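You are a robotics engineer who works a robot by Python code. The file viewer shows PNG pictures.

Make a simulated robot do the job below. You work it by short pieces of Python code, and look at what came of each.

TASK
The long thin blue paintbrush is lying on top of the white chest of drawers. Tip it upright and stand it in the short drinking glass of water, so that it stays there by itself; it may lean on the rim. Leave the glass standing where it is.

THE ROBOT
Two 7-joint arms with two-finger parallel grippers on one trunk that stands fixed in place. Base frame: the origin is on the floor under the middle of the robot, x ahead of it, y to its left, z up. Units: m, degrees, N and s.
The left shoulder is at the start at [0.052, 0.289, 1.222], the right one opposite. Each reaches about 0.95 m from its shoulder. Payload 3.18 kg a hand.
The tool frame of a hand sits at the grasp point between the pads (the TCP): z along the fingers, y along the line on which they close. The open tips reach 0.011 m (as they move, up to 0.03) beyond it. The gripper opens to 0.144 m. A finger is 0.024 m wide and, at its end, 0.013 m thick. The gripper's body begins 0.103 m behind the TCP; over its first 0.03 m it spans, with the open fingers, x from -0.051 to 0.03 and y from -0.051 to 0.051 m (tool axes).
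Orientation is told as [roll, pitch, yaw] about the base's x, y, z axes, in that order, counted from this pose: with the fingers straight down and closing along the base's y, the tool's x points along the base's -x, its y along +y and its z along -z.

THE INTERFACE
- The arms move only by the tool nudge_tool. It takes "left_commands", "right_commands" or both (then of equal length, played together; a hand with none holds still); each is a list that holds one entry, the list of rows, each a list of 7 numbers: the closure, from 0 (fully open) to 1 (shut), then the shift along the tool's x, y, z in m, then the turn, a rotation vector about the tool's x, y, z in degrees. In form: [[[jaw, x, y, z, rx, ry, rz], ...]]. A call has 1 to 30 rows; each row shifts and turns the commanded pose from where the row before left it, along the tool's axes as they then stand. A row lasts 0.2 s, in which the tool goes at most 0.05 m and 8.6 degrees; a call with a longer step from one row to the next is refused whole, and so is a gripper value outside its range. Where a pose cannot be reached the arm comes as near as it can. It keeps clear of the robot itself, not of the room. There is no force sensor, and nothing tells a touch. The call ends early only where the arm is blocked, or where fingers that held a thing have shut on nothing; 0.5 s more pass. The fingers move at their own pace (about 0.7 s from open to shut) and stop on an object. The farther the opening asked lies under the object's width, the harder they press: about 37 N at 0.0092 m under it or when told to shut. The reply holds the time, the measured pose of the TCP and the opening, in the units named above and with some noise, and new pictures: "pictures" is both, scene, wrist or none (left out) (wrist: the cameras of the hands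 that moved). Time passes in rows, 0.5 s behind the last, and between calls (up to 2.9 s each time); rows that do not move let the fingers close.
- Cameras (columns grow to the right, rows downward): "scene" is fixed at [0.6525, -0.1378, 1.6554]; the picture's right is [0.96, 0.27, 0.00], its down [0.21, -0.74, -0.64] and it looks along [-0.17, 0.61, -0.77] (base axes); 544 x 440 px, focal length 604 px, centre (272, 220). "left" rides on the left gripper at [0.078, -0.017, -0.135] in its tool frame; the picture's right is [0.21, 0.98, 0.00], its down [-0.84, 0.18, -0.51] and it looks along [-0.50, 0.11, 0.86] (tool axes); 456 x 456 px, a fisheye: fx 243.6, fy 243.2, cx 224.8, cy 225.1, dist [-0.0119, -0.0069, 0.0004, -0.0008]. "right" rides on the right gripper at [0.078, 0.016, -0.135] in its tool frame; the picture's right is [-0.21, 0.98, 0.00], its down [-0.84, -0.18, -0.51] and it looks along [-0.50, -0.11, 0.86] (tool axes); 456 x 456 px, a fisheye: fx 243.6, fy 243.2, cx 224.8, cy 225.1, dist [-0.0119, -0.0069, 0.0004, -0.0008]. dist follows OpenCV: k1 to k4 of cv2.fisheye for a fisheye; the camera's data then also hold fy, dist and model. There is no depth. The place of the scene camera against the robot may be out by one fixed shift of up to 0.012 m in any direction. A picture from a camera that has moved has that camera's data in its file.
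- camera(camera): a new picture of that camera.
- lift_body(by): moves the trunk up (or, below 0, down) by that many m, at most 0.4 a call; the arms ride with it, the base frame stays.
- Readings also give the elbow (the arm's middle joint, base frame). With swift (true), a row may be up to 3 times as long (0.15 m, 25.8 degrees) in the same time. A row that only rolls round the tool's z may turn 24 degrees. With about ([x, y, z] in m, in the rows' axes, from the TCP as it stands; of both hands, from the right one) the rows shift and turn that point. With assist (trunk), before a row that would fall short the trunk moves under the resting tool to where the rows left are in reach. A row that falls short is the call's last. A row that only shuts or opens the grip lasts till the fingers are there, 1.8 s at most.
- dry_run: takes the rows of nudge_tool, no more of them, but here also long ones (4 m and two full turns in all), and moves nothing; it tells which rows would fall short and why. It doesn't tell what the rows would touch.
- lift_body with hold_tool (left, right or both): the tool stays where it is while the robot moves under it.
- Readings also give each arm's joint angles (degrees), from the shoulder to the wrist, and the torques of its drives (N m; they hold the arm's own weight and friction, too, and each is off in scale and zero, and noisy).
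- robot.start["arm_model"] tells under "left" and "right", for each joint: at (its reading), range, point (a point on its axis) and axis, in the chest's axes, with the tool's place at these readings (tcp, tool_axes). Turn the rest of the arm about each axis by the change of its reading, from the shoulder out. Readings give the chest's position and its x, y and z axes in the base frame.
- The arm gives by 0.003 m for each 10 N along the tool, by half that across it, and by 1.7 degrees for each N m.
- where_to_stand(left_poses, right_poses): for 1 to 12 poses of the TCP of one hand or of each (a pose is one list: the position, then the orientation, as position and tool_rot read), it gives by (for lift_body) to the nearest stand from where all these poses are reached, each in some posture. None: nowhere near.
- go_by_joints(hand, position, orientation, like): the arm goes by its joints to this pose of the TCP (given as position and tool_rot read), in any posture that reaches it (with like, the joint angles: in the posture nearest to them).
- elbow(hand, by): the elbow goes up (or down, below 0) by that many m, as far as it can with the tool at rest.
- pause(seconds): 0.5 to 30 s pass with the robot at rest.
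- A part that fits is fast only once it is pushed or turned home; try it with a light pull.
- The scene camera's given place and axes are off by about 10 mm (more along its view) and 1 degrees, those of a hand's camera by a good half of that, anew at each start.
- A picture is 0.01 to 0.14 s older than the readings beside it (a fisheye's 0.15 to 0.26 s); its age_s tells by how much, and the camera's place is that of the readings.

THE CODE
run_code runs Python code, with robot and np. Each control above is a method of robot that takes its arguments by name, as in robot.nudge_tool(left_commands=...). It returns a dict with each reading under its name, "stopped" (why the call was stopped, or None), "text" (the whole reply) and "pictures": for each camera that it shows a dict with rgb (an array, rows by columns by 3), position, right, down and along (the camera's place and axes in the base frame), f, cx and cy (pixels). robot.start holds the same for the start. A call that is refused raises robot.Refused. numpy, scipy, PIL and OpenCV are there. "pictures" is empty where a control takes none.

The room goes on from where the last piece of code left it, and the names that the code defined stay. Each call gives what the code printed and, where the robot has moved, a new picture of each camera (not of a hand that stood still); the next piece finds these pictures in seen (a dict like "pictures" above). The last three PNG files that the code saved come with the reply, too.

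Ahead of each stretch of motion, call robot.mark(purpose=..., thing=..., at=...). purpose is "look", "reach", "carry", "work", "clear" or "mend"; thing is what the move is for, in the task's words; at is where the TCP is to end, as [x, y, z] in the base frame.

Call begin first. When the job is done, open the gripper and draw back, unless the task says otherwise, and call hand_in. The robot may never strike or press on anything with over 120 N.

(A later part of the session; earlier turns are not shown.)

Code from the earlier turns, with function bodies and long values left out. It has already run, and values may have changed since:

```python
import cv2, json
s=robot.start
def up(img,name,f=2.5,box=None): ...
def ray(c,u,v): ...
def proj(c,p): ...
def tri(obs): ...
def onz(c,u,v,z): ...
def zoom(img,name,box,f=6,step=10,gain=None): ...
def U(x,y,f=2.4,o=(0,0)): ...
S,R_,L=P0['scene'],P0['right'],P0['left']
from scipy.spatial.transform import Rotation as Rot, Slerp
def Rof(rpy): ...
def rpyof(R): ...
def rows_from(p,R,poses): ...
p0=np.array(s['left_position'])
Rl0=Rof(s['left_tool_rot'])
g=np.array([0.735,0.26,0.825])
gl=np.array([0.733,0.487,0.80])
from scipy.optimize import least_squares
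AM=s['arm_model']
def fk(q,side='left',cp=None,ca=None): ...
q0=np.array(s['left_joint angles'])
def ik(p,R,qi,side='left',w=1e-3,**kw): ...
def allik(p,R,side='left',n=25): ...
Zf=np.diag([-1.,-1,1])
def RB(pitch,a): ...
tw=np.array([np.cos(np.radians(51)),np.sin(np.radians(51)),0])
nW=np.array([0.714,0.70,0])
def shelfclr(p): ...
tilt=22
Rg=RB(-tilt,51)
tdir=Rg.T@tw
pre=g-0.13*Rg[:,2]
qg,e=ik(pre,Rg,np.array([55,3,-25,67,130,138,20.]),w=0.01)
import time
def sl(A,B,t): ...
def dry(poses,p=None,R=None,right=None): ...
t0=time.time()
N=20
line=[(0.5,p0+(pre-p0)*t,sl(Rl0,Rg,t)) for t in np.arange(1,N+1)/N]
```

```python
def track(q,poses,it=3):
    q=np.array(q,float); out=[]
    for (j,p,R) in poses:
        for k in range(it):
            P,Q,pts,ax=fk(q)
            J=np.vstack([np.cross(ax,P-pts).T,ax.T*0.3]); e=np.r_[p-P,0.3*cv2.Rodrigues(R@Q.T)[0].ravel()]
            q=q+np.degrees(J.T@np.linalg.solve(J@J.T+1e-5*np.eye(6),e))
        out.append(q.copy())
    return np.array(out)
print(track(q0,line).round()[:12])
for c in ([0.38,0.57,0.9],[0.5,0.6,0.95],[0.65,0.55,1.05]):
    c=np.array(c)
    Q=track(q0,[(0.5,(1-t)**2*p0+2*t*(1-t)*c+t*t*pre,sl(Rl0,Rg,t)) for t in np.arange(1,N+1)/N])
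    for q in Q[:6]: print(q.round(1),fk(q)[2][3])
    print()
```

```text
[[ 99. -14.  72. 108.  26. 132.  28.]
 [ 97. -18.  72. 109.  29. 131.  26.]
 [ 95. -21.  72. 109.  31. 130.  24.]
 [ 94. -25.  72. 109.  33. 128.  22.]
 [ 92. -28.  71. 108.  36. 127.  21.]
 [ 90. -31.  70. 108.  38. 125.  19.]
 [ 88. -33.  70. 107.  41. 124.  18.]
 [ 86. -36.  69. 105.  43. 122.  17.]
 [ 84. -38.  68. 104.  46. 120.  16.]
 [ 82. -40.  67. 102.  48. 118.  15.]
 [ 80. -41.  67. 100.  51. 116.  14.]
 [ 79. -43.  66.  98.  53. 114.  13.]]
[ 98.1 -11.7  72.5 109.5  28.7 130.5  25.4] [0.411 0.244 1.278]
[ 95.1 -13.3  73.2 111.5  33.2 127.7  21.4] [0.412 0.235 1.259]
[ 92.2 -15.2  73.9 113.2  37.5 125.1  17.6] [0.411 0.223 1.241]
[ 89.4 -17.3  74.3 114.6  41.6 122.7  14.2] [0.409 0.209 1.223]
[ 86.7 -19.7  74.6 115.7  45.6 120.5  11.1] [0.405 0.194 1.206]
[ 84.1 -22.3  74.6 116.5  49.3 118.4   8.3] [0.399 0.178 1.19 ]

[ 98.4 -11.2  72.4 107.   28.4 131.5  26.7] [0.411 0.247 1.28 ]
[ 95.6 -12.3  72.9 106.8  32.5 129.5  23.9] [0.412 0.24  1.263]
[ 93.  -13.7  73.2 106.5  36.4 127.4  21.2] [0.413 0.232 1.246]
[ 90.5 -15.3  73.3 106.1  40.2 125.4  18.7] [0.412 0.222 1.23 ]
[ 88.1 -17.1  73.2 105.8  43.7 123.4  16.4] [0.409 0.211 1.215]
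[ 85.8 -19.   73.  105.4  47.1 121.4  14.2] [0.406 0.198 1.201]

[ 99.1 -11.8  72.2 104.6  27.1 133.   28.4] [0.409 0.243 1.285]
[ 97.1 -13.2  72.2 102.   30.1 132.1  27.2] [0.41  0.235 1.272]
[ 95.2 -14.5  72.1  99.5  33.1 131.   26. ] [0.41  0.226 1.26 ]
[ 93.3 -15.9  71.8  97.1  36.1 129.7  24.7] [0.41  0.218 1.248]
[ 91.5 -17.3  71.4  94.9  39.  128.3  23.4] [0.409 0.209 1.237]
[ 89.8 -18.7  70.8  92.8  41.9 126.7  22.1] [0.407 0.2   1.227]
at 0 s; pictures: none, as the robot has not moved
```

```python
from scipy.optimize import minimize
HP=np.array([[0,.085,.01],[0,-.085,.01],[0,.1,-.05],[0,-.1,-.05],[.11,-.02,-.135],[-.051,.051,-.11],[-.051,-.051,-.11],[.03,.051,-.11],[.03,-.051,-.11],[.11,-.02,-.18]])
rpts=fk(s['right_joint angles'],'right')[2]
RH=np.array([[0.4188,0.0232+y,z] for y,z in ((0.06,1.17),(0.07,1.22),(0.02,1.28),(0.02,1.34),(0.03,1.41))]+[[0.33,0.04,1.31]])
def assess(qm,n=13):
    T=[];sc=[];rc=[];ang=0;Qp=None
    for t in np.linspace(0,1,n):
        P,Q,pts,_=fk(q0+(qm-q0)*t); T.append(P)
        if Qp is not None: ang+=np.linalg.norm(cv2.Rodrigues(Q@Qp.T)[0])
        Qp=Q
        H=P+HP@Q.T
        cl=lambda p:max(shelfclr(p),1.03-p@nW-0.26)
        sc.append(min(min(cl(h) for h in H),cl(pts[5])-0.065))
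        arm=np.array([pts[3]+(pts[5]-pts[3])*k for k in (0,.33,.66,1)]+[pts[5]+(P-pts[5])*k for k in (.33,.66,1)])
        rc.append(np.linalg.norm(arm[:,None]-RH[None],axis=2).min())
    T=np.array(T); d=T[-1]-T[0]; d/=np.linalg.norm(d)
    return dict(dev=np.linalg.norm(np.cross(T-T[0],d),axis=1).max(),len=np.linalg.norm(np.diff(T,axis=0),axis=1).sum(),shelf=min(sc),rh=min(rc),ang=np.degrees(ang),P=P,Q=Q,zmax=T[:,2].max())
def cost(qm):
    a=assess(qm,9)
    rest=np.linalg.norm(pre-a['P']); ra=np.degrees(np.linalg.norm(cv2.Rodrigues(a['Q']@Rg.T)[0]))
    Q=track(qm,[(0,a['P']+(pre-a['P'])*t,sl(a['Q'],Rg,t)) for t in (0.25,.5,.75,1)]+[(0,g,Rg)],it=2); Q=np.vstack([qm,Q])
    pen=lambda x:max(0,x)**2
    return a['len']+rest+0.002*(a['ang']+ra)+300*pen(a['dev']-0.13)+600*pen(0.035-a['shelf'])+300*pen(0.17-a['rh'])+0.01*pen(-3-Q[:,1].min())+0.01*pen(Q[:,5].max()-152)+0.01*pen(Q[:,4].max()-145)+0.01*pen(Q[:,3].max()-132)+300*pen(0.95-a['P'][2])
res=minimize(lambda x:cost(x*50),np.array([38,5,-5,100,100,140,10.])/50,method='BFGS',options=dict(maxiter=50,eps=1e-4))
qm=res.x*50; print(qm,res.fun,assess(qm))
for t in np.linspace(0,1,11):
    P,Q,pts,_=fk(q0+(qm-q0)*t); print(round(t,1),P,Q[:,2],'elbow',pts[3],'wrist',pts[5],round(shelfclr(pts[5]),3))
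a=assess(qm);print(track(qm,[(0,a['P']+(pre-a['P'])*t,sl(a['Q'],Rg,t)) for t in (0.25,.5,.75,1)]+[(0,g,Rg)]).round())
```

```text
[ 36.476  -6.207  26.812 115.886 118.534 143.672  22.282] 1.1424867400397607 {'dev': np.float64(0.10607200576680378), 'len': np.float64(0.4055316443867165), 'shelf': np.float64(0.03519163048592472), 'rh': np.float64(0.16277072476956256), 'ang': np.float64(89.60761768818183), 'P': array([0.612, 0.418, 0.995]), 'Q': array([[-0.241,  0.746,  0.621],
       [ 0.952,  0.306,  0.001],
       [-0.19 ,  0.591, -0.784]]), 'zmax': np.float64(1.146704219333363)}
0.0 [0.376 0.574 1.147] [-0.     0.002 -1.   ] elbow [0.408 0.252 1.299] wrist [0.376 0.573 1.398] 0.018
0.1 [0.402 0.59  1.136] [ 0.074  0.097 -0.993] elbow [0.414 0.254 1.26 ] wrist [0.383 0.566 1.385] 0.028
0.2 [0.428 0.604 1.129] [ 0.147  0.187 -0.971] elbow [0.416 0.256 1.222] wrist [0.391 0.557 1.372] 0.039
0.3 [0.457 0.611 1.123] [ 0.222  0.264 -0.939] elbow [0.414 0.257 1.183] wrist [0.401 0.545 1.358] 0.051
0.4 [0.486 0.612 1.117] [ 0.299  0.32  -0.899] elbow [0.408 0.259 1.144] wrist [0.411 0.532 1.342] 0.065
0.5 [0.517 0.604 1.109] [ 0.378  0.348 -0.857] elbow [0.398 0.26  1.106] wrist [0.422 0.516 1.324] 0.081
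0.6 [0.547 0.586 1.097] [ 0.456  0.344 -0.82 ] elbow [0.383 0.261 1.069] wrist [0.432 0.499 1.303] 0.1
0.7 [0.574 0.558 1.08 ] [ 0.527  0.306 -0.793] elbow [0.365 0.262 1.034] wrist [0.441 0.481 1.279] 0.123
0.8 [0.595 0.52  1.058] [ 0.583  0.234 -0.778] elbow [0.343 0.262 1.002] wrist [0.449 0.461 1.253] 0.149
0.9 [0.609 0.473 1.029] [ 0.618  0.13  -0.776] elbow [0.317 0.263 0.971] wrist [0.454 0.44  1.223] 0.179
1.0 [0.612 0.418 0.995] [ 0.621  0.001 -0.784] elbow [0.288 0.264 0.944] wrist [0.457 0.418 1.192] 0.212
[[ 38.  -3.  15. 109. 112. 148.  15.]
 [ 41.  -2.   3.  99. 107. 152.   8.]
 [ 46.  -3.  -6.  86. 105. 152.   2.]
 [ 53.  -7. -13.  70. 106. 146.  -1.]
 [ 50.  -8.  -5.  54. 123. 112.  21.]]
at 0 s; pictures: none, as the robot has not moved
```

```python
def family(p,R,qi):
    out=[]
    for q3 in (-30,-15,0,15,30,45):
        rg=np.array(AM['left']['range'])
        def f(x):
            q=np.r_[x[:2],q3,x[2:]]; P,Q,_,_=fk(q); return np.r_[(P-p)*10,cv2.Rodrigues(Q@R.T)[0].ravel()*2]
        r=least_squares(f,np.r_[qi[:2],qi[3:]],max_nfev=40)
        if r.cost<1e-5: out.append(np.r_[r.x[:2],q3,r.x[2:]].round())
    return np.array(out)
for tilt in (25,32):
  Rg=RB(-tilt,51); tdir=Rg.T@tw
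  qG,e=ik(g,Rg,np.array([50,-3,-15,56,130,112,25.]),w=0.01)
  for a in (175,195,215):
    R1=RB(80-tilt,a); R2=RB(60-tilt,a)
    p1=gl+[0,0,0.12]-R1@tdir*0.15-R1[:,2]*.025; p2=gl+[0,0,0.01]-R2@tdir*0.15-R2[:,2]*.025
    c=g+[0,0,0.2]
    ps=[(1,(1-t)**2*g+2*t*(1-t)*c+t*t*p1,sl(Rg,R1,t**1.3)) for t in np.arange(1,13)/12]+[(1,p1+(p2-p1)*t,sl(R1,R2,t)) for t in (.33,.66,1)]
    Q=track(qG,ps)
    print(tilt,a,'min',Q.min(0).round(),'max',Q.max(0).round())
    print(family(p1,R1,Q[11])[:,[1,2,4,6]].tolist())
    print(family(ps[7][1],ps[7][2],Q[7])[:,[1,2,4,5]].tolist())
```

```text
25 175 min [ 50.  -8. -14.  60. 128. 100.  25.] max [ 64.   1.  47.  93. 137. 136. 106.]
[[57.0, -30.0, 215.0, 177.0], [48.0, -15.0, 205.0, 166.0], [35.0, 0.0, 191.0, 150.0], [19.0, 15.0, 172.0, 131.0], [5.0, 30.0, 154.0, 111.0], [-7.0, 45.0, 139.0, 94.0]]
[[36.0, -30.0, 194.0, 108.0], [26.0, -15.0, 176.0, 119.0], [14.0, 0.0, 154.0, 129.0], [1.0, 15.0, 133.0, 134.0], [-10.0, 30.0, 118.0, 131.0], [-19.0, 45.0, 108.0, 124.0]]
25 195 min [ 49. -13. -15.  61. 124.  94.  26.] max [ 62.  -1.  42.  98. 130. 131. 131.]
[[49.0, -30.0, 184.0, 193.0], [39.0, -15.0, 173.0, 179.0], [25.0, 0.0, 160.0, 161.0], [9.0, 15.0, 146.0, 143.0], [-6.0, 30.0, 135.0, 127.0], [-17.0, 45.0, 128.0, 116.0]]
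[[34.0, -30.0, 179.0, 110.0], [23.0, -15.0, 162.0, 119.0], [9.0, 0.0, 143.0, 125.0], [-5.0, 15.0, 127.0, 125.0], [-17.0, 30.0, 115.0, 118.0], [-26.0, 45.0, 108.0, 109.0]]
25 215 min [ 46. -12. -15.  61. 116.  93.  27.] max [ 60.  -2.  33.  97. 128. 127. 157.]
[[38.0, -30.0, 154.0, 195.0], [27.0, -15.0, 142.0, 181.0], [13.0, 0.0, 130.0, 168.0], [-2.0, 15.0, 120.0, 157.0], [-15.0, 30.0, 114.0, 149.0], [-24.0, 45.0, 111.0, 143.0]]
[[29.0, -30.0, 160.0, 117.0], [17.0, -15.0, 144.0, 122.0], [3.0, 0.0, 129.0, 121.0], [-11.0, 15.0, 118.0, 114.0], [-24.0, 30.0, 111.0, 104.0], [-32.0, 45.0, 106.0, 93.0]]
32 175 min [ 48.  -4. -17.  51. 123. 103.  29.] max [ 68.   2.  41.  88. 131. 137. 111.]
[[53.0, -30.0, 211.0, 168.0], [44.0, -15.0, 199.0, 157.0], [32.0, 0.0, 182.0, 142.0], [18.0, 15.0, 162.0, 123.0], [4.0, 30.0, 142.0, 105.0], [-6.0, 45.0, 127.0, 92.0]]
[[31.0, -30.0, 181.0, 118.0], [22.0, -15.0, 162.0, 128.0], [10.0, 0.0, 140.0, 135.0], [-2.0, 15.0, 121.0, 136.0], [-13.0, 30.0, 109.0, 130.0], [-21.0, 45.0, 100.0, 120.0]]
32 195 min [ 47.  -7. -18.  53. 120. 100.  30.] max [ 66.   2.  36.  92. 125. 132. 134.]
[[47.0, -30.0, 185.0, 184.0], [37.0, -15.0, 172.0, 171.0], [23.0, 0.0, 155.0, 154.0], [9.0, 15.0, 139.0, 137.0], [-5.0, 30.0, 127.0, 123.0], [-15.0, 45.0, 118.0, 114.0]]
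[[29.0, -30.0, 168.0, 121.0], [18.0, -15.0, 149.0, 129.0], [6.0, 0.0, 130.0, 131.0], [-7.0, 15.0, 116.0, 127.0], [-19.0, 30.0, 106.0, 118.0], [-27.0, 45.0, 100.0, 107.0]]
32 215 min [ 47.  -6. -18.  51. 113. 100.  31.] max [ 65.   3.  29.  91. 123. 128. 157.]
[[37.0, -30.0, 157.0, 189.0], [27.0, -15.0, 143.0, 175.0], [14.0, 0.0, 128.0, 162.0], [0.0, 15.0, 117.0, 152.0], [-12.0, 30.0, 109.0, 145.0], [-21.0, 45.0, 104.0, 141.0]]
[[24.0, -30.0, 150.0, 127.0], [13.0, -15.0, 133.0, 130.0], [0.0, 0.0, 118.0, 126.0], [-13.0, 15.0, 108.0, 117.0], [-24.0, 30.0, 101.0, 105.0], [-32.0, 45.0, 96.0, 93.0]]
at 0 s; pictures: none, as the robot has not moved
```

```python
a=assess(qm); Pm,Qm=a['P'],Rot.from_matrix(a['Q']).as_matrix()
qm2,e=ik(Pm,Qm,np.array([35,0,16,116,128,147,30.]),w=0.01); a2=assess(qm2); print(qm2,e,{k:a2[k] for k in ('dev','len','shelf','rh','zmax')})
assert a2['dev']<0.13 and a2['shelf']>0.025
robot.mark(purpose='reach',thing='blue paintbrush',at=[0.735,0.26,0.825])
r=robot.go_by_joints(hand='left',position=[float(x) for x in Pm],orientation=[float(x) for x in rpyof(Qm)],like=[float(x) for x in qm2])
print(r['text'])
r1=robot.camera(camera='left'); L1=r1['pictures']['left']; up(L1['rgb'],'l1.png',2.4); print(r1['text'])
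```

```text
[ 33.1     1.455  20.742 115.888 126.766 143.854  31.745] 8.802786223528529e-06 {'dev': np.float64(0.12770656166054667), 'len': np.float64(0.44292643566155276), 'shelf': np.float64(0.03519317982219178), 'rh': np.float64(0.17036267684764286), 'zmax': np.float64(1.146704219333363)}
time_s: 3.8
left_position: [0.2414, 0.6267, 1.2]
left_tool_rot: [15.2, 51.3, -0.3]
left_opening: 0.144
left_joint angles: [74.0, -1.9, 50.6, 103.5, 7.9, 124.3, 14.3]
left_joint torques: [19.31, 2.69, -9.2, 2.53, -0.76, -0.98, 0.17]
left_elbow: [0.4056, 0.3008, 1.1358]
right_position: [0.4184, 0.0228, 1.1661]
right_tool_rot: [-0.1, 0.0, 0.0]
right_opening: 0.1435
right_joint angles: [114.7, 8.3, -85.8, 95.4, -104.5, 116.8, -130.1]
right_joint torques: [12.64, 3.1, 6.26, -5.17, -0.07, -0.17, 0.06]
right_elbow: [0.385, -0.3135, 1.3729]
trunk travel left (down, up): [-0.302, 0.067]
chest position: [0.0322, -0.0002, 1.2221]
chest axes: [[0.9999, 0.0, -0.0104], [0.0, 1.0, 0.0003], [0.0104, -0.0003, 0.9999]]
stopped (left hand): the arm was blocked; the commanded pose is now the measured one
taken
at 4 s; pictures: scene, left, l1.png
```

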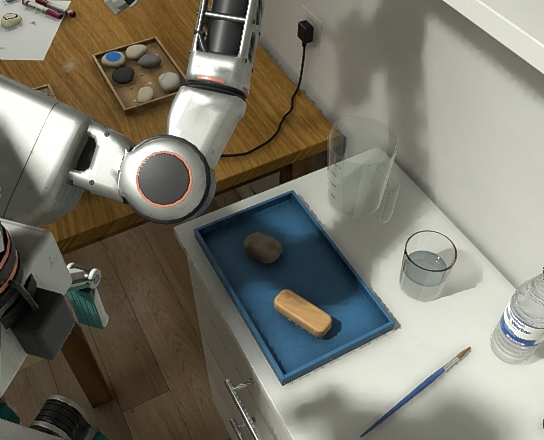

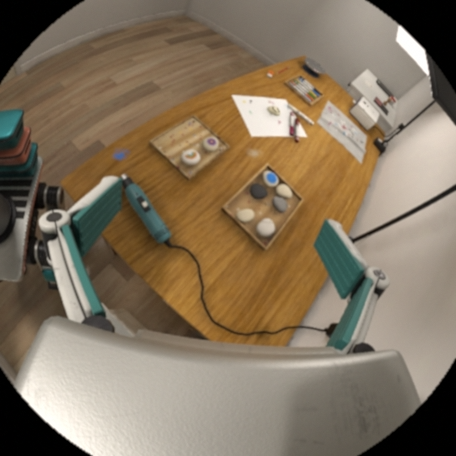

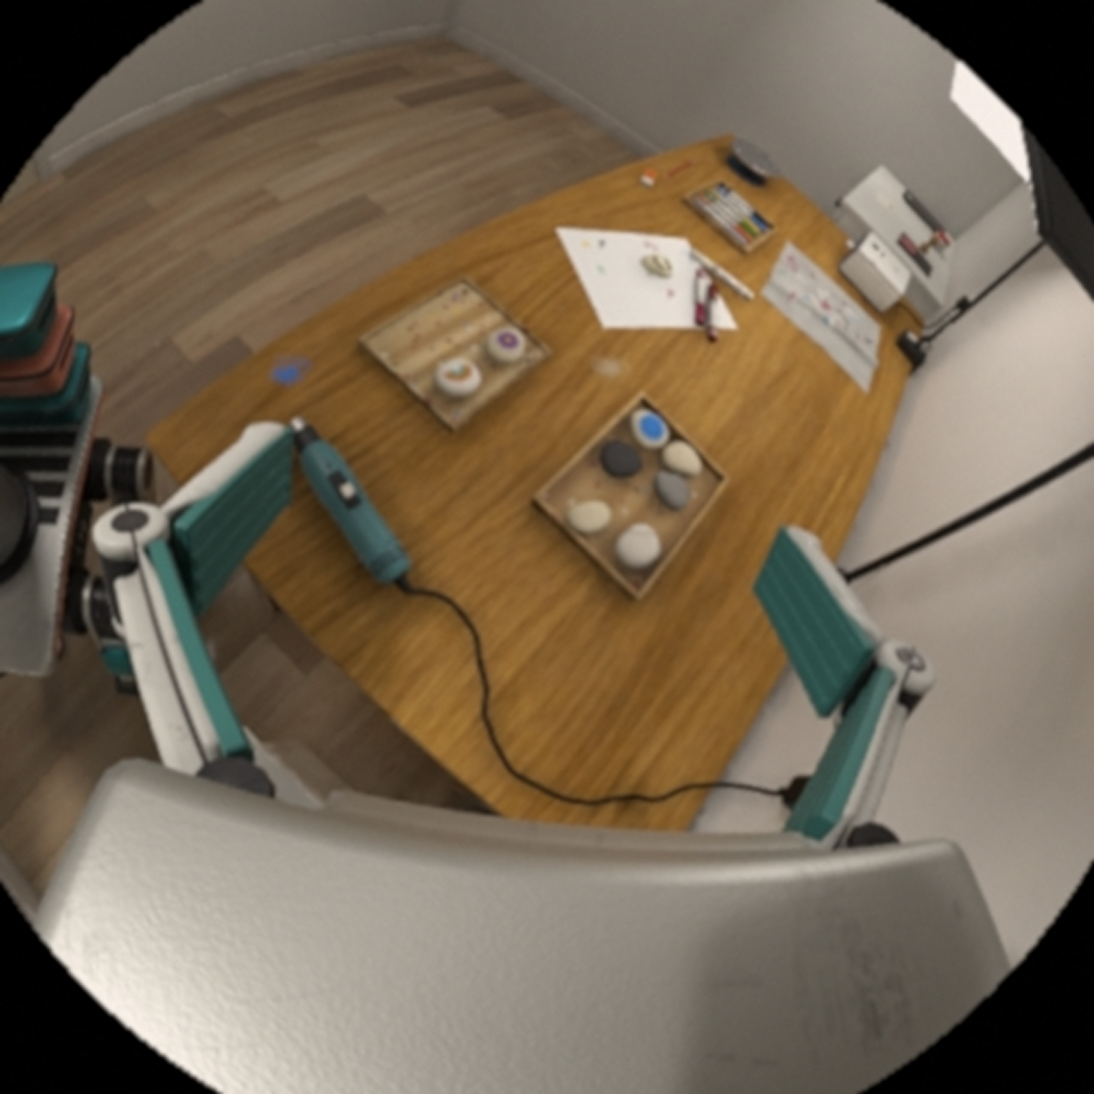

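```python
rb=r
qb=np.array(rb['left_joint angles']); P,Q,pts,ax=fk(qb); print(P,Q[:,2],pts,'wall dist of wrist',1.03-pts[5]@nW)
S1=robot.camera(camera='scene')['pictures']['scene']; R1c=robot.camera(camera='right')['pictures']['right']
d=np.abs(cv2.GaussianBlur(S1['rgb'],(3,3),0).astype(int)-cv2.GaussianBlur(S['rgb'],(3,3),0)).astype(np.uint8)
up(np.hstack([S1['rgb'],np.clip(d.astype(int)*4,0,255).astype(np.uint8)]),'a.png',1.6); up(R1c['rgb'],'b.png',2.2)
def grav(q,side='left'):
    P,Q,pts,ax=fk(q,side); cs=[((pts[1]+pts[3])/2,3),((pts[3]+pts[5])/2*0.5+pts[4]*0.5,4),(pts[5],5),(P-0.14*Q[:,2],7)]
    A=np.zeros((7,4))
    for k,(c,n) in enumerate(cs):
        for i in range(n): A[i,k]=np.cross(c-pts[i],[0,0,9.81])@ax[i]
    return A
from scipy.optimize import nnls
A=np.vstack([grav(q0),grav(s['right_joint angles'],'right')]); b=np.r_[s['left_joint torques'],s['right_joint torques']]
m,_=nnls(A,b); print(m,A@m-b)
print('pred',grav(qb)@m,'meas',rb['left_joint torques'])
print('wrist in scene',proj(S,pts[5]))
```

```text
[0.241 0.627 1.2  ] [-0.753  0.266 -0.602] [[0.052 0.216 1.222]
 [0.052 0.289 1.222]
 [0.157 0.285 1.191]
 [0.408 0.301 1.137]
 [0.436 0.387 1.202]
 [0.43  0.56  1.351]
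 [0.389 0.575 1.318]] wall dist of wrist 0.3304395801196165
[0.    4.318 0.    0.615] [-3.012  0.195  1.722 -0.746 -0.03   0.089 -0.11   3.207  0.043  2.053  2.71   0.     0.05  -0.03 ]
pred [17.651  1.974 -7.195  1.568 -0.379 -0.462  0.   ] meas [19.31, 2.69, -9.2, 2.53, -0.76, -0.98, 0.17]
wrist in scene [249.506 -99.659]
at 4 s; pictures: a.png, b.png
```

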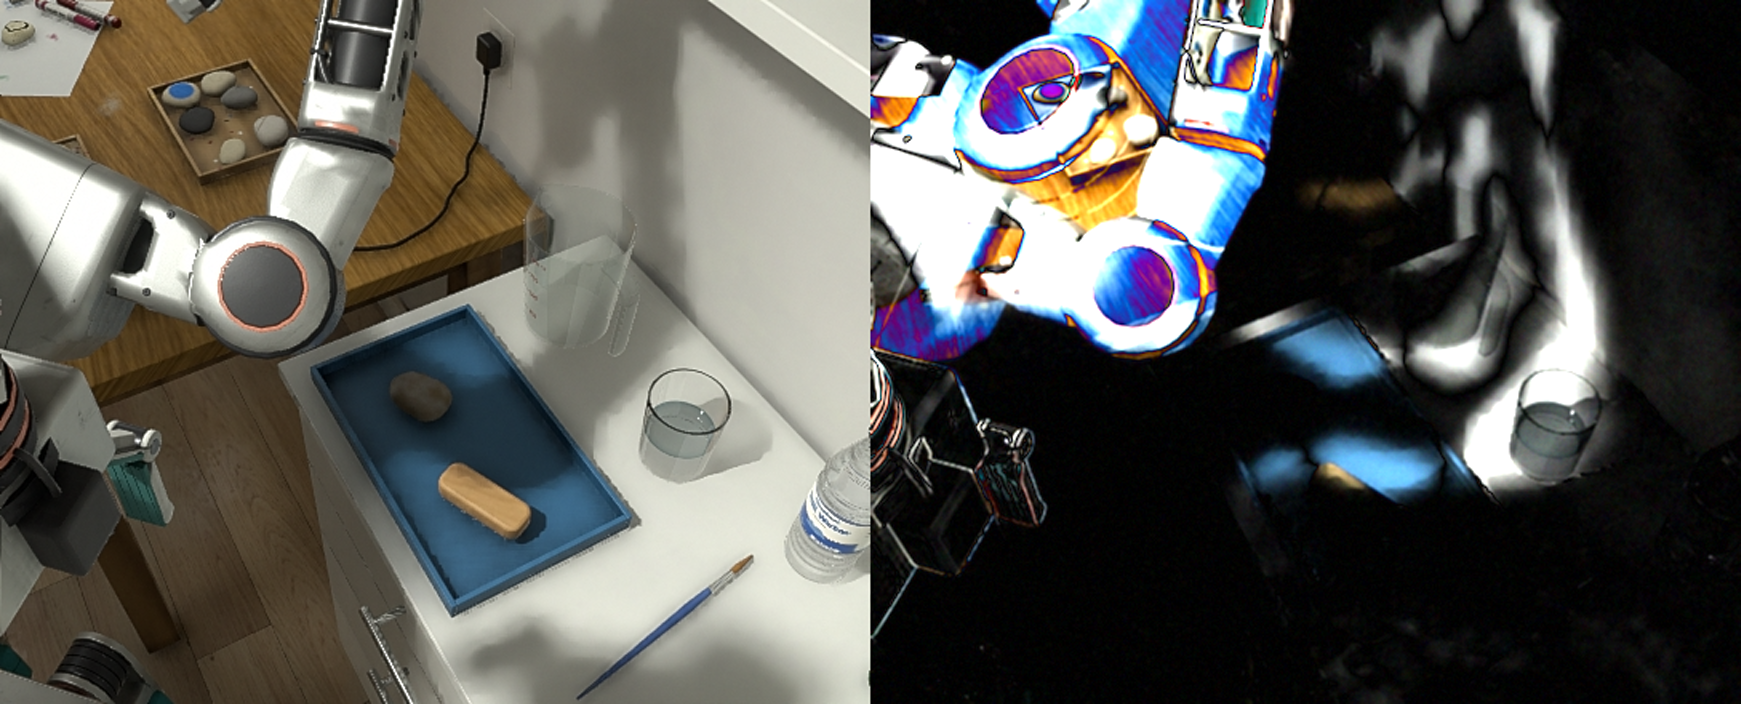

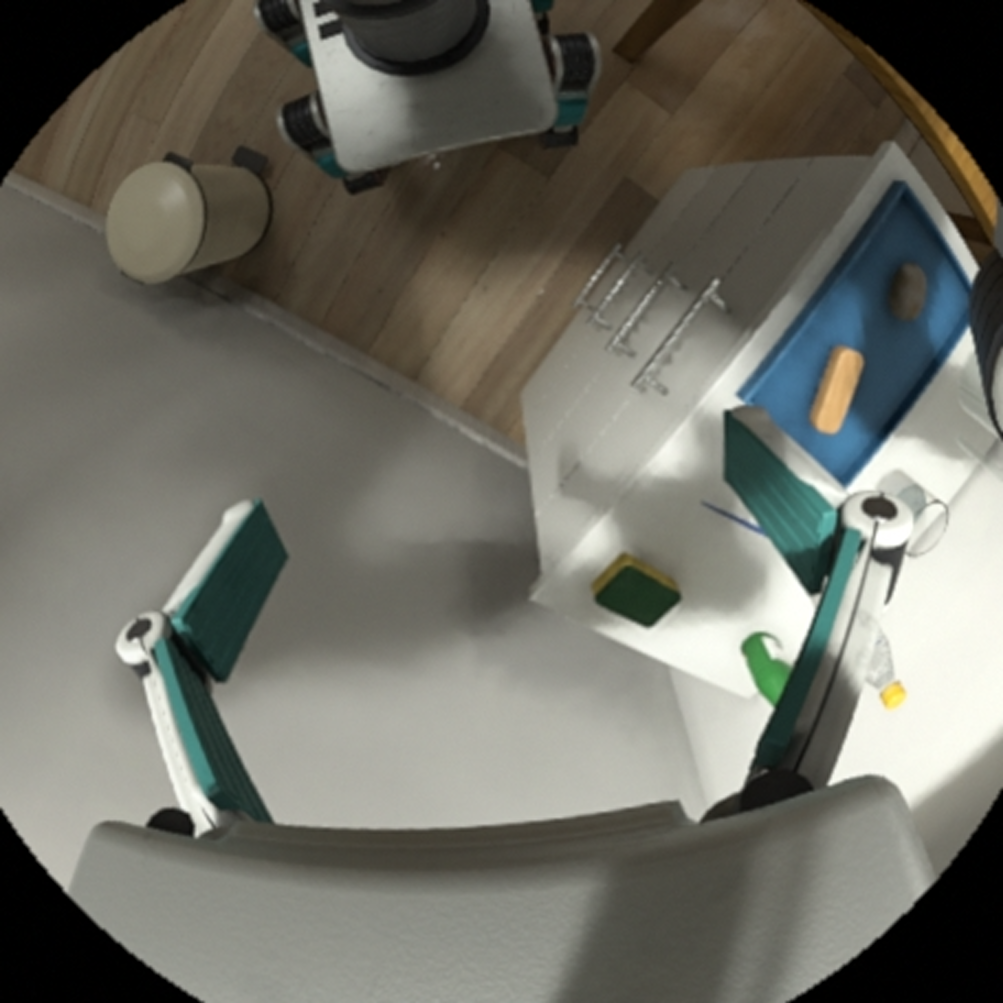

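```python
pb=np.array(rb['left_position']); Rb=Rof(rb['left_tool_rot']); WL=0.251
wb=pb-WL*Rb[:,2]
tilt=28; Rg=RB(-tilt,51); pre=g-0.11*Rg[:,2]; wpre=pre-WL*Rg[:,2]
def bez(P,t):
    P=[np.array(x,float) for x in P]
    while len(P)>1: P=[a*(1-t)+b*t for a,b in zip(P[:-1],P[1:])]
    return P[0]
def rbez(P,t):
    while len(P)>1: P=[sl(a,b,t) for a,b in zip(P[:-1],P[1:])]
    return P[0]
def wpath(W,Rs,N,j0=0,j1=0):
    out=[]
    for t in np.arange(1,N+1)/N:
        R=rbez(Rs,t); out.append((j0+(j1-j0)*t,bez(W,t)+WL*R[:,2],R))
    return out
print(np.degrees(Rot.from_matrix(Rb.T@Rg).magnitude()),wpre)
for c in ([0.38,0.5,1.2],[0.36,0.55,1.15],[0.42,0.5,1.1],[0.3,0.55,1.25]):
  for Rs in ([Rb,Rg],[Rb,Qm,Rg]):
    ps=wpath([wb,c,wpre],Rs,28)
    Q=track(qb,ps); print(c,len(Rs),Q.min(0).round(),Q.max(0).round(),Q[-1].round(),dry(ps,pb,Rb)[:200])
for we in ([0.42,0.50,1.22],[0.45,0.45,1.20],[0.5,0.45,1.2]):
  for Re in (Qm,sl(Rb,Rg,0.5),sl(Rb,Rg,0.7)):
    ps=wpath([wb,[0.38,0.52,1.32],we],[Rb,Re],18)
    Q=track(qb,ps); print(we,Re[:,2],ps[-1][1],Q[-1].round(),dry(ps,pb,Rb)[:160])
```

```text
120.48808225481834 [0.628 0.128 1.144]
[0.38, 0.5, 1.2] 2 [ 48. -39.  33.  72.  12. 102.  -8.] [ 72.  -3.  51. 116.  80. 122.  12.] [ 53. -38.  33.  72.  80. 102.   4.] left hand would fall short: row 13, 16, 17, 18, 19, 20, 21 (row 13: the arm would meet the robot's body; short by 0.01 m and 2.0 degrees; another posture of the arm reaches the last pose; with assist 
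[0.38, 0.5, 1.2] 3 [ 47. -37.  28.  72.  15. 106.  -6.] [ 73.  -3.  54. 116.  87. 125.  13.] [ 52. -36.  28.  72.  82. 106.   4.] left hand would fall short: row 4, 5, 6, 7, 8, 9, 10, 11, 12, 13, 14, 15, 16, 17, 18, 19, 20 (row 4: the arm would meet the robot's body; short by 0.017 m and 4.0 degrees; another posture of the arm r
[0.36, 0.55, 1.15] 2 [ 46. -39.  32.  72.  13. 103.  -8.] [ 72.  -2.  52. 116.  80. 122.  13.] [ 53. -38.  32.  72.  80. 103.   4.] every row is in reach
[0.36, 0.55, 1.15] 3 [ 46. -37.  28.  72.  16. 106.  -6.] [ 72.  -3.  56. 116.  90. 124.  13.] [ 52. -36.  28.  72.  82. 106.   4.] left hand would fall short: row 5, 6, 7, 8, 9, 10, 11, 12, 13, 14, 15, 16, 17, 18, 19, 20 (row 5: the arm would meet the robot's body; short by 0.026 m and 6.0 degrees; another posture of the arm reac
[0.42, 0.5, 1.1] 2 [ 45. -37.  30.  72.  13. 104.  -2.] [ 71.  -3.  51. 113.  81. 122.  13.] [ 52. -37.  30.  72.  81. 104.   4.] every row is in reach
[0.42, 0.5, 1.1] 3 [ 43. -34.  23.  72.  15. 109.   3.] [ 72.  -3.  54. 113.  93. 126.  13.] [ 50. -33.  23.  72.  84. 109.   3.] left hand would fall short: row 3, 4, 5, 6, 7, 8, 9, 10, 11, 12, 13, 14, 15, 16, 17, 18, 19, 20 (row 3: the arm would meet the robot's body; short by 0.011 m and 2.0 degrees; another posture of the ar
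[0.3, 0.55, 1.25] 2 [ 50. -42.  35.  72.  13. 101. -16.] [ 72.  -2.  52. 122.  79. 121.  12.] [ 54. -39.  35.  72.  79. 101.   4.] left hand would fall short: row 15, 17, 18, 19, 20, 21, 22, 23, 24 (row 15: the arm would meet the robot's body; short by 0.016 m and 3.0 degrees; another posture of the arm reaches the last pose; wit
[0.3, 0.55, 1.25] 3 [ 49. -41.  33.  72.  15. 102. -16.] [ 73.  -3.  58. 122.  84. 123.  12.] [ 53. -38.  33.  72.  80. 102.   4.] left hand would fall short: row 5, 7, 8, 9, 10, 11, 12, 13, 14, 15, 16, 17, 18, 19, 20, 21, 22 (row 5: the arm would meet the robot's body; short by 0.012 m and 3.0 degrees; another posture of the arm
[0.42, 0.5, 1.22] [ 0.621  0.001 -0.784] [0.576 0.5   1.023] [ 68. -21.  66. 116.  93. 135. -17.] left hand would fall short: row 7, 8, 9, 10, 11, 12, 13, 14, 15, 16, 17, 18 (row 7: the arm would meet the robot's body; short by 0.024 m and 6.0 degrees; anoth
[0.42, 0.5, 1.22] [-0.255  0.63  -0.734] [0.356 0.658 1.036] [ 56. -14.  54. 116.  61. 104. -13.] every row is in reach
[0.42, 0.5, 1.22] [-0.004  0.599 -0.801] [0.419 0.65  1.019] [ 61. -17.  58. 116.  75. 101. -32.] every row is in reach
[0.45, 0.45, 1.2] [ 0.621  0.001 -0.784] [0.606 0.45  1.003] [ 59. -25.  57. 115. 102. 130.  -2.] left hand would fall short: row 5, 7, 8, 9, 10, 11, 12, 13, 14, 15, 16, 17, 18 (row 5: the arm would meet the robot's body; short by 0.012 m and 3.0 degrees; an
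[0.45, 0.45, 1.2] [-0.255  0.63  -0.734] [0.386 0.608 1.016] [ 53. -20.  50. 115.  57. 107.  -6.] every row is in reach
[0.45, 0.45, 1.2] [-0.004  0.599 -0.801] [0.449 0.6   0.999] [ 56. -23.  53. 115.  73. 102. -24.] every row is in reach
[0.5, 0.45, 1.2] [ 0.621  0.001 -0.784] [0.656 0.45  1.003] [ 58. -21.  52. 105. 109. 124.  10.] left hand would fall short: row 6, 7, 8, 9, 10, 11, 12, 13, 14, 15, 16, 17, 18 (row 6: the arm would meet the robot's body; short by 0.017 m and 4.0 degrees; an
[0.5, 0.45, 1.2] [-0.255  0.63  -0.734] [0.436 0.608 1.016] [ 55. -18.  48. 105.  55. 110.  -0.] every row is in reach
[0.5, 0.45, 1.2] [-0.004  0.599 -0.801] [0.499 0.6   0.999] [ 58. -20.  52. 105.  71. 103. -17.] every row is in reach
at 4 s; pictures: scene
```

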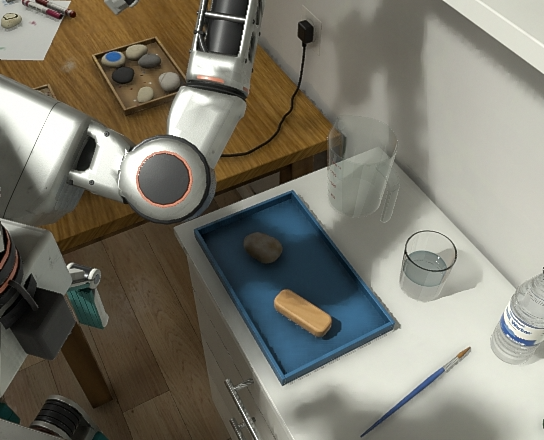

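```python
CYL={'jug':([0.587,0.648],0.065,0.95),'jugh':([0.66,0.62],0.025,0.93),'glass':([0.733,0.487],0.042,0.887),'bottle':([0.892,0.405],0.035,1.02),'green':([0.97,0.29],0.05,1.02)}
def handpts(p,R,op):
    h=op/2+0.013; k=op/2+0.03
    L_=[[x,y*sg,z] for sg in (1,-1) for x in (-.012,.012) for y,z in ((h,0.03),(k,-0.03),(max(k,.05),-0.07))]
    L_+=[[x,y,z] for x in (-.055,.035) for y in (-.055,.055) for z in (-.103,-.18)]+[[.105,y,z] for y in (-.05,.015) for z in (-.12,-.18)]
    return p+np.array(L_)@R.T
def cylclr(H,c):
    dr=np.linalg.norm(H[:,:2]-c[0],axis=1)-c[1]; dz=H[:,2]-c[2]
    return np.where((dr<0)&(dz<0),np.maximum(dr,dz),np.hypot(np.maximum(dr,0),np.maximum(dz,0))).min()
def shelf2(p):
    d=1.03-p@nW; ds=np.linspace(0,0.275,40); return np.hypot(d-ds,p[2]-(1.14+0.78*ds)).min()
def clear(ps):
    o={k:9 for k in CYL}; o['shelf']=[]; o['zmin']=9
    for j,p,R in ps:
        H=handpts(p,R,0.144*(1-j))
        for k,c in CYL.items(): o[k]=round(min(o[k],float(cylclr(H,c))),3)
        o['shelf'].append(round(float(min(shelf2(p-WL*R[:,2])-0.055,min(shelf2(h) for h in H))),3)); o['zmin']=round(float(min(o['zmin'],H[:,2].min())),3)
    o['shelf']=o['shelf'][:4]+[min(o['shelf'][min(4,len(ps)-1):])]
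    return o
def path2(c1,c2,Rs,pw,N=28):
    out=[]
    for t in np.arange(1,N+1)/N:
        R=rbez(Rs,t**pw); out.append((min(0.7,0.7*t/0.4),bez([wb,c1,c2,wpre],t)+WL*R[:,2],R))
    return out
cands=[]
for c1 in ([0.34,0.50,1.27],[0.34,0.52,1.2]):
  for c2 in ([0.45,0.38,1.17],[0.47,0.42,1.2],[0.42,0.35,1.13]):
    for pw in (1,1.3):
      ps=path2(c1,c2,[Rb,Rg],pw); cands.append(ps); print(len(cands)-1,c1,c2,pw,clear(ps),dry(ps,pb,Rb)[:110])
```

```text
0 [0.34, 0.5, 1.27] [0.45, 0.38, 1.17] 1 {'jug': 0.093, 'jugh': 0.161, 'glass': 0.116, 'bottle': 0.192, 'green': 0.187, 'shelf': [0.013, 0.025, 0.037, 0.048, 0.06], 'zmin': 0.89} left hand would fall short: row 14, 15, 16, 17, 18, 19, 20, 21, 22, 23 (row 14: the arm would meet the robot's
1 [0.34, 0.5, 1.27] [0.45, 0.38, 1.17] 1.3 {'jug': 0.103, 'jugh': 0.169, 'glass': 0.117, 'bottle': 0.192, 'green': 0.187, 'shelf': [0.013, 0.025, 0.037, 0.048, 0.06], 'zmin': 0.89} left hand would fall short: row 13, 14, 15, 16, 17, 18, 19, 20, 21, 22, 23 (row 13: the arm would meet the rob
2 [0.34, 0.5, 1.27] [0.47, 0.42, 1.2] 1 {'jug': 0.08, 'jugh': 0.147, 'glass': 0.108, 'bottle': 0.186, 'green': 0.187, 'shelf': [0.013, 0.024, 0.035, 0.046, 0.056], 'zmin': 0.89} left hand would fall short: row 16, 17, 18, 19, 20, 21, 22, 23 (row 16: the arm would meet the robot's body; s
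3 [0.34, 0.5, 1.27] [0.47, 0.42, 1.2] 1.3 {'jug': 0.089, 'jugh': 0.153, 'glass': 0.109, 'bottle': 0.187, 'green': 0.187, 'shelf': [0.013, 0.024, 0.035, 0.046, 0.056], 'zmin': 0.89} left hand would fall short: row 15, 16, 17, 18, 19, 20, 21, 22, 23, 24, 25, 26, 27, 28 (row 15: the arm would 
4 [0.34, 0.5, 1.27] [0.42, 0.35, 1.13] 1 {'jug': 0.108, 'jugh': 0.177, 'glass': 0.126, 'bottle': 0.197, 'green': 0.187, 'shelf': [0.013, 0.026, 0.038, 0.051, 0.064], 'zmin': 0.89} left hand would fall short: row 12, 13, 14, 15, 16, 17, 18, 19 (row 12: the arm would meet the robot's body; s
5 [0.34, 0.5, 1.27] [0.42, 0.35, 1.13] 1.3 {'jug': 0.119, 'jugh': 0.185, 'glass': 0.126, 'bottle': 0.196, 'green': 0.187, 'shelf': [0.013, 0.026, 0.038, 0.051, 0.064], 'zmin': 0.89} left hand would fall short: row 12, 13, 14, 15, 16, 17, 18, 19, 21 (row 12: the arm would meet the robot's bod
6 [0.34, 0.52, 1.2] [0.45, 0.38, 1.17] 1 {'jug': 0.086, 'jugh': 0.157, 'glass': 0.113, 'bottle': 0.192, 'green': 0.187, 'shelf': [0.013, 0.027, 0.041, 0.055, 0.068], 'zmin': 0.89} left hand would fall short: row 13, 14, 15, 16, 17, 18, 19 (row 13: the arm would meet the robot's body; short
7 [0.34, 0.52, 1.2] [0.45, 0.38, 1.17] 1.3 {'jug': 0.097, 'jugh': 0.165, 'glass': 0.115, 'bottle': 0.192, 'green': 0.187, 'shelf': [0.013, 0.027, 0.041, 0.055, 0.068], 'zmin': 0.89} left hand would fall short: row 13, 14, 15, 16, 17, 18, 19, 20, 21 (row 13: the arm would meet the robot's bod
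8 [0.34, 0.52, 1.2] [0.47, 0.42, 1.2] 1 {'jug': 0.071, 'jugh': 0.141, 'glass': 0.105, 'bottle': 0.185, 'green': 0.187, 'shelf': [0.013, 0.026, 0.039, 0.052, 0.064], 'zmin': 0.89} left hand would fall short: row 16, 17, 18, 19, 20 (row 16: the arm would meet the robot's body; short by 0.01
9 [0.34, 0.52, 1.2] [0.47, 0.42, 1.2] 1.3 {'jug': 0.082, 'jugh': 0.149, 'glass': 0.107, 'bottle': 0.187, 'green': 0.187, 'shelf': [0.013, 0.026, 0.039, 0.052, 0.064], 'zmin': 0.89} left hand would fall short: row 14, 15, 16, 17, 18, 19, 20, 21, 22, 23, 24, 25, 26, 27, 28 (row 14: the arm wo
10 [0.34, 0.52, 1.2] [0.42, 0.35, 1.13] 1 {'jug': 0.103, 'jugh': 0.174, 'glass': 0.124, 'bottle': 0.197, 'green': 0.187, 'shelf': [0.013, 0.028, 0.043, 0.058, 0.073], 'zmin': 0.89} left hand would fall short: row 12, 13, 14, 15, 16, 17, 18, 19, 20 (row 12: the arm would meet the robot's bod
11 [0.34, 0.52, 1.2] [0.42, 0.35, 1.13] 1.3 {'jug': 0.115, 'jugh': 0.182, 'glass': 0.125, 'bottle': 0.196, 'green': 0.187, 'shelf': [0.013, 0.028, 0.043, 0.058, 0.073], 'zmin': 0.89} left hand would fall short: row 11, 12, 13, 14, 15, 16, 17, 20 (row 11: the arm would meet the robot's body; s
at 4 s; pictures: scene
```

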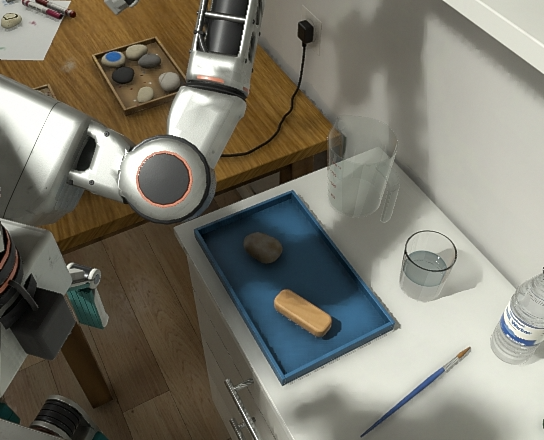

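```python
cands=[]
for c1 in ([0.35,0.53,1.2],[0.36,0.52,1.15]):
  for c2 in ([0.47,0.42,1.14],[0.52,0.38,1.16],[0.5,0.37,1.12],[0.55,0.36,1.18]):
    for pw in (1,1.2):
      ps=path2(c1,c2,[Rb,Rg],pw); cands.append(ps); print(len(cands)-1,c1,c2,pw,clear(ps),dry(ps,pb,Rb)[:70])
```

```text
0 [0.35, 0.53, 1.2] [0.47, 0.42, 1.14] 1 {'jug': 0.062, 'jugh': 0.135, 'glass': 0.095, 'bottle': 0.185, 'green': 0.187, 'shelf': [0.012, 0.024, 0.037, 0.05, 0.063], 'zmin': 0.89} every row is in reach
1 [0.35, 0.53, 1.2] [0.47, 0.42, 1.14] 1.2 {'jug': 0.07, 'jugh': 0.142, 'glass': 0.099, 'bottle': 0.186, 'green': 0.187, 'shelf': [0.012, 0.024, 0.037, 0.05, 0.063], 'zmin': 0.89} left hand would fall short: row 14, 15, 16, 17, 18, 19, 20 (row 14: th
2 [0.35, 0.53, 1.2] [0.52, 0.38, 1.16] 1 {'jug': 0.062, 'jugh': 0.133, 'glass': 0.093, 'bottle': 0.181, 'green': 0.187, 'shelf': [0.012, 0.024, 0.037, 0.049, 0.062], 'zmin': 0.89} every row is in reach
3 [0.35, 0.53, 1.2] [0.52, 0.38, 1.16] 1.2 {'jug': 0.071, 'jugh': 0.139, 'glass': 0.096, 'bottle': 0.181, 'green': 0.187, 'shelf': [0.012, 0.024, 0.037, 0.049, 0.062], 'zmin': 0.89} left hand would fall short: row 14, 15, 16, 17, 18, 19 (row 14: the ar
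4 [0.35, 0.53, 1.2] [0.5, 0.37, 1.12] 1 {'jug': 0.07, 'jugh': 0.141, 'glass': 0.096, 'bottle': 0.185, 'green': 0.187, 'shelf': [0.012, 0.024, 0.038, 0.051, 0.065], 'zmin': 0.889} left hand would fall short: row 14, 15, 16, 17, 18, 19 (row 14: the ar
5 [0.35, 0.53, 1.2] [0.5, 0.37, 1.12] 1.2 {'jug': 0.078, 'jugh': 0.147, 'glass': 0.098, 'bottle': 0.185, 'green': 0.187, 'shelf': [0.012, 0.024, 0.038, 0.051, 0.065], 'zmin': 0.89} left hand would fall short: row 13, 14, 15, 16, 17, 18, 19, 20 (row 13
6 [0.35, 0.53, 1.2] [0.55, 0.36, 1.18] 1 {'jug': 0.064, 'jugh': 0.131, 'glass': 0.094, 'bottle': 0.178, 'green': 0.187, 'shelf': [0.012, 0.024, 0.036, 0.048, 0.06], 'zmin': 0.89} left hand would fall short: row 16, 17 (row 16: the arm would meet the
7 [0.35, 0.53, 1.2] [0.55, 0.36, 1.18] 1.2 {'jug': 0.072, 'jugh': 0.139, 'glass': 0.096, 'bottle': 0.178, 'green': 0.187, 'shelf': [0.012, 0.024, 0.036, 0.048, 0.06], 'zmin': 0.89} left hand would fall short: row 14, 15, 16, 17, 18, 19, 20 (row 14: th
8 [0.36, 0.52, 1.15] [0.47, 0.42, 1.14] 1 {'jug': 0.062, 'jugh': 0.135, 'glass': 0.094, 'bottle': 0.185, 'green': 0.187, 'shelf': [0.013, 0.029, 0.045, 0.06, 0.075], 'zmin': 0.89} every row is in reach
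9 [0.36, 0.52, 1.15] [0.47, 0.42, 1.14] 1.2 {'jug': 0.071, 'jugh': 0.141, 'glass': 0.098, 'bottle': 0.186, 'green': 0.187, 'shelf': [0.013, 0.029, 0.045, 0.06, 0.075], 'zmin': 0.89} left hand would fall short: row 13, 14, 15, 16, 17, 18, 19 (row 13: th
10 [0.36, 0.52, 1.15] [0.52, 0.38, 1.16] 1 {'jug': 0.061, 'jugh': 0.131, 'glass': 0.091, 'bottle': 0.181, 'green': 0.187, 'shelf': [0.013, 0.028, 0.044, 0.059, 0.074], 'zmin': 0.89} every row is in reach
11 [0.36, 0.52, 1.15] [0.52, 0.38, 1.16] 1.2 {'jug': 0.069, 'jugh': 0.138, 'glass': 0.094, 'bottle': 0.181, 'green': 0.187, 'shelf': [0.013, 0.028, 0.044, 0.059, 0.074], 'zmin': 0.89} left hand would fall short: row 12, 13, 15, 16, 17, 18, 19 (row 12: th
12 [0.36, 0.52, 1.15] [0.5, 0.37, 1.12] 1 {'jug': 0.07, 'jugh': 0.14, 'glass': 0.095, 'bottle': 0.185, 'green': 0.187, 'shelf': [0.013, 0.029, 0.045, 0.061, 0.077], 'zmin': 0.889} left hand would fall short: row 13, 14, 15, 16, 17 (row 13: the arm wo
13 [0.36, 0.52, 1.15] [0.5, 0.37, 1.12] 1.2 {'jug': 0.078, 'jugh': 0.147, 'glass': 0.097, 'bottle': 0.185, 'green': 0.187, 'shelf': [0.013, 0.029, 0.045, 0.061, 0.077], 'zmin': 0.89} left hand would fall short: row 11, 12, 13, 14, 16, 17, 18, 19 (row 11
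14 [0.36, 0.52, 1.15] [0.55, 0.36, 1.18] 1 {'jug': 0.059, 'jugh': 0.129, 'glass': 0.092, 'bottle': 0.178, 'green': 0.187, 'shelf': [0.013, 0.028, 0.043, 0.058, 0.072], 'zmin': 0.89} every row is in reach
15 [0.36, 0.52, 1.15] [0.55, 0.36, 1.18] 1.2 {'jug': 0.069, 'jugh': 0.138, 'glass': 0.094, 'bottle': 0.178, 'green': 0.187, 'shelf': [0.013, 0.028, 0.043, 0.058, 0.072], 'zmin': 0.89} left hand would fall short: row 12, 13, 15, 16, 17, 18, 19 (row 12: th
at 4 s; pictures: scene
```

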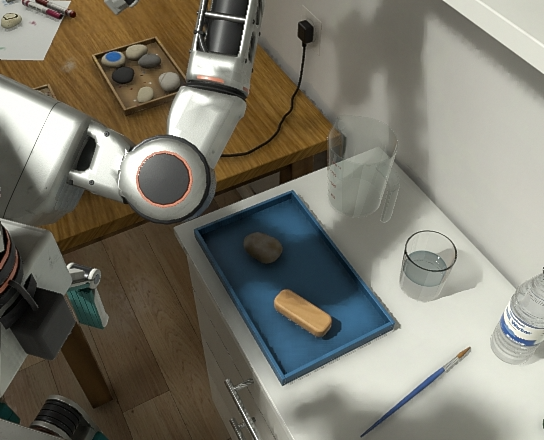

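```python
ps=[(j,p-nW*0.018*np.interp(i+1,[0,2,4,10],[0,1,1,0]),R) for i,(j,p,R) in enumerate(cands[8])]
print(clear(ps),dry(ps,pb,Rb))
CT={k:Rb.T@L1[k] for k in ('right','down','along')}; CT['position']=Rb.T@(L1['position']-pb); print(CT)
def camat(p,R):
    c=dict(L1); c.update({k:R@CT[k] for k in ('right','down','along')}); c['position']=p+R@CT['position']; return c
for i,(j,p,R) in enumerate(ps):
    c=camat(p,R)
    if i>10: print(i+1,p,R[:,2],'rim',proj(c,[0.733,0.487,0.885]).round(),'tip',proj(c,[0.829,0.378,0.795]).round(),'butt',proj(c,[0.692,0.206,0.795]).round())
rows=np.array(rows_from(pb,Rb,ps)); print(np.linalg.norm(rows[:,1:4],axis=1).max(),np.linalg.norm(rows[:,4:],axis=1).max())
```

```text
{'jug': 0.062, 'jugh': 0.135, 'glass': 0.094, 'bottle': 0.185, 'green': 0.187, 'shelf': [0.022, 0.044, 0.059, 0.074, 0.086], 'zmin': 0.89} every row is in reach
{'right': array([0.21 , 0.978, 0.001]), 'down': array([-0.843,  0.182, -0.506]), 'along': array([-0.495,  0.105,  0.862]), 'position': array([ 0.08 , -0.017, -0.135])}
12 [0.342 0.619 1.006] [-0.345  0.614 -0.71 ] rim [356. 449.] tip [325. 471.] butt [227. 504.]
13 [0.36  0.609 0.996] [-0.3    0.624 -0.722] rim [370. 432.] tip [340. 458.] butt [243. 498.]
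14 [0.379 0.597 0.987] [-0.255  0.63  -0.734] rim [383. 412.] tip [355. 442.] butt [258. 490.]
15 [0.4   0.583 0.978] [-0.21   0.632 -0.746] rim [395. 391.] tip [367. 425.] butt [271. 481.]
16 [0.421 0.567 0.97 ] [-0.164  0.631 -0.758] rim [403. 366.] tip [378. 406.] butt [284. 470.]
17 [0.442 0.549 0.963] [-0.119  0.627 -0.77 ] rim [410. 340.] tip [387. 385.] butt [295. 458.]
18 [0.465 0.529 0.957] [-0.074  0.619 -0.782] rim [412. 311.] tip [394. 362.] butt [304. 444.]
19 [0.487 0.507 0.951] [-0.03   0.607 -0.794] rim [411. 279.] tip [398. 338.] butt [311. 429.]
20 [0.511 0.483 0.946] [ 0.013  0.592 -0.806] rim [406. 244.] tip [400. 312.] butt [316. 412.]
21 [0.534 0.457 0.941] [ 0.055  0.574 -0.817] rim [394. 207.] tip [398. 283.] butt [318. 394.]
22 [0.558 0.429 0.937] [ 0.095  0.553 -0.828] rim [376. 168.] tip [392. 254.] butt [316. 375.]
23 [0.583 0.4   0.934] [ 0.134  0.528 -0.838] rim [350. 129.] tip [381. 222.] butt [312. 354.]
24 [0.607 0.368 0.931] [ 0.171  0.501 -0.849] rim [316.  91.] tip [365. 190.] butt [303. 331.]
25 [0.631 0.334 0.928] [ 0.206  0.471 -0.858] rim [275.  58.] tip [344. 158.] butt [289. 308.]
26 [0.655 0.298 0.926] [ 0.238  0.438 -0.867] rim [229.  32.] tip [316. 126.] butt [269. 284.]
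27 [0.679 0.26  0.924] [ 0.268  0.402 -0.875] rim [181.  14.] tip [282.  97.] butt [243. 259.]
28 [0.703 0.22  0.922] [ 0.295  0.365 -0.883] rim [133.   4.] tip [243.  72.] butt [212. 236.]
0.04644603621442199 4.3031457948149665
at 4 s; pictures: scene
```

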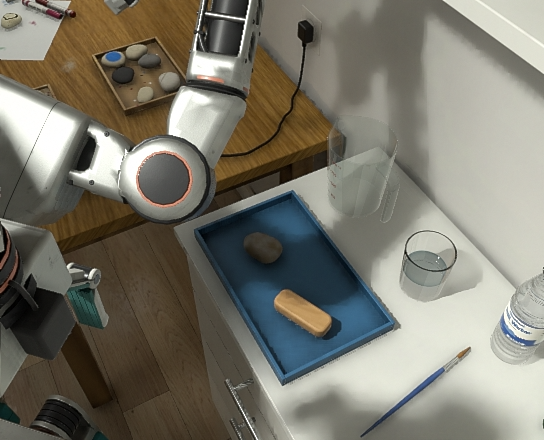

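```python
robot.mark(purpose='reach',thing='blue paintbrush',at=[0.735,0.26,0.825])
r=robot.nudge_tool(left_commands=[rows_from(pb,Rb,ps[:25])]); print(r['text'])
r2=r; L2=robot.camera(camera='left')['pictures']['left']; up(L2['rgb'],'l2.png',2.4)
print(ps[24][1],rpyof(ps[24][2]))
```

```text
time_s: 10.3
left_position: [0.6311, 0.3366, 0.9283]
left_tool_rot: [-2.3, 31.0, -117.7]
left_opening: 0.0447
left_joint angles: [38.6, -10.5, 0.0, 90.2, 80.6, 145.5, -11.0]
left_joint torques: [21.06, -2.0, -3.41, 9.38, -0.44, -0.79, 0.18]
left_elbow: [0.2984, 0.2208, 0.9585]
right_position: [0.4186, 0.0235, 1.1658]
right_tool_rot: [-0.1, 0.0, 0.0]
right_opening: 0.1435
right_joint angles: [114.7, 8.3, -85.8, 95.3, -104.5, 116.8, -130.1]
right_joint torques: [13.45, 2.83, 6.54, -5.8, 0.01, -0.08, 0.02]
right_elbow: [0.385, -0.3135, 1.3729]
left joints allow a turn about the tool's z of: [40.0, -180.0]
trunk travel left (down, up): [-0.302, 0.067]
chest position: [0.0323, 0.0004, 1.2218]
chest axes: [[0.9999, 0.0, -0.0106], [0.0, 1.0, -0.0002], [0.0106, 0.0002, 0.9999]]
[0.631 0.334 0.928] [  -2.007   30.838 -117.513]
at 10 s; pictures: scene, left, l2.png
```

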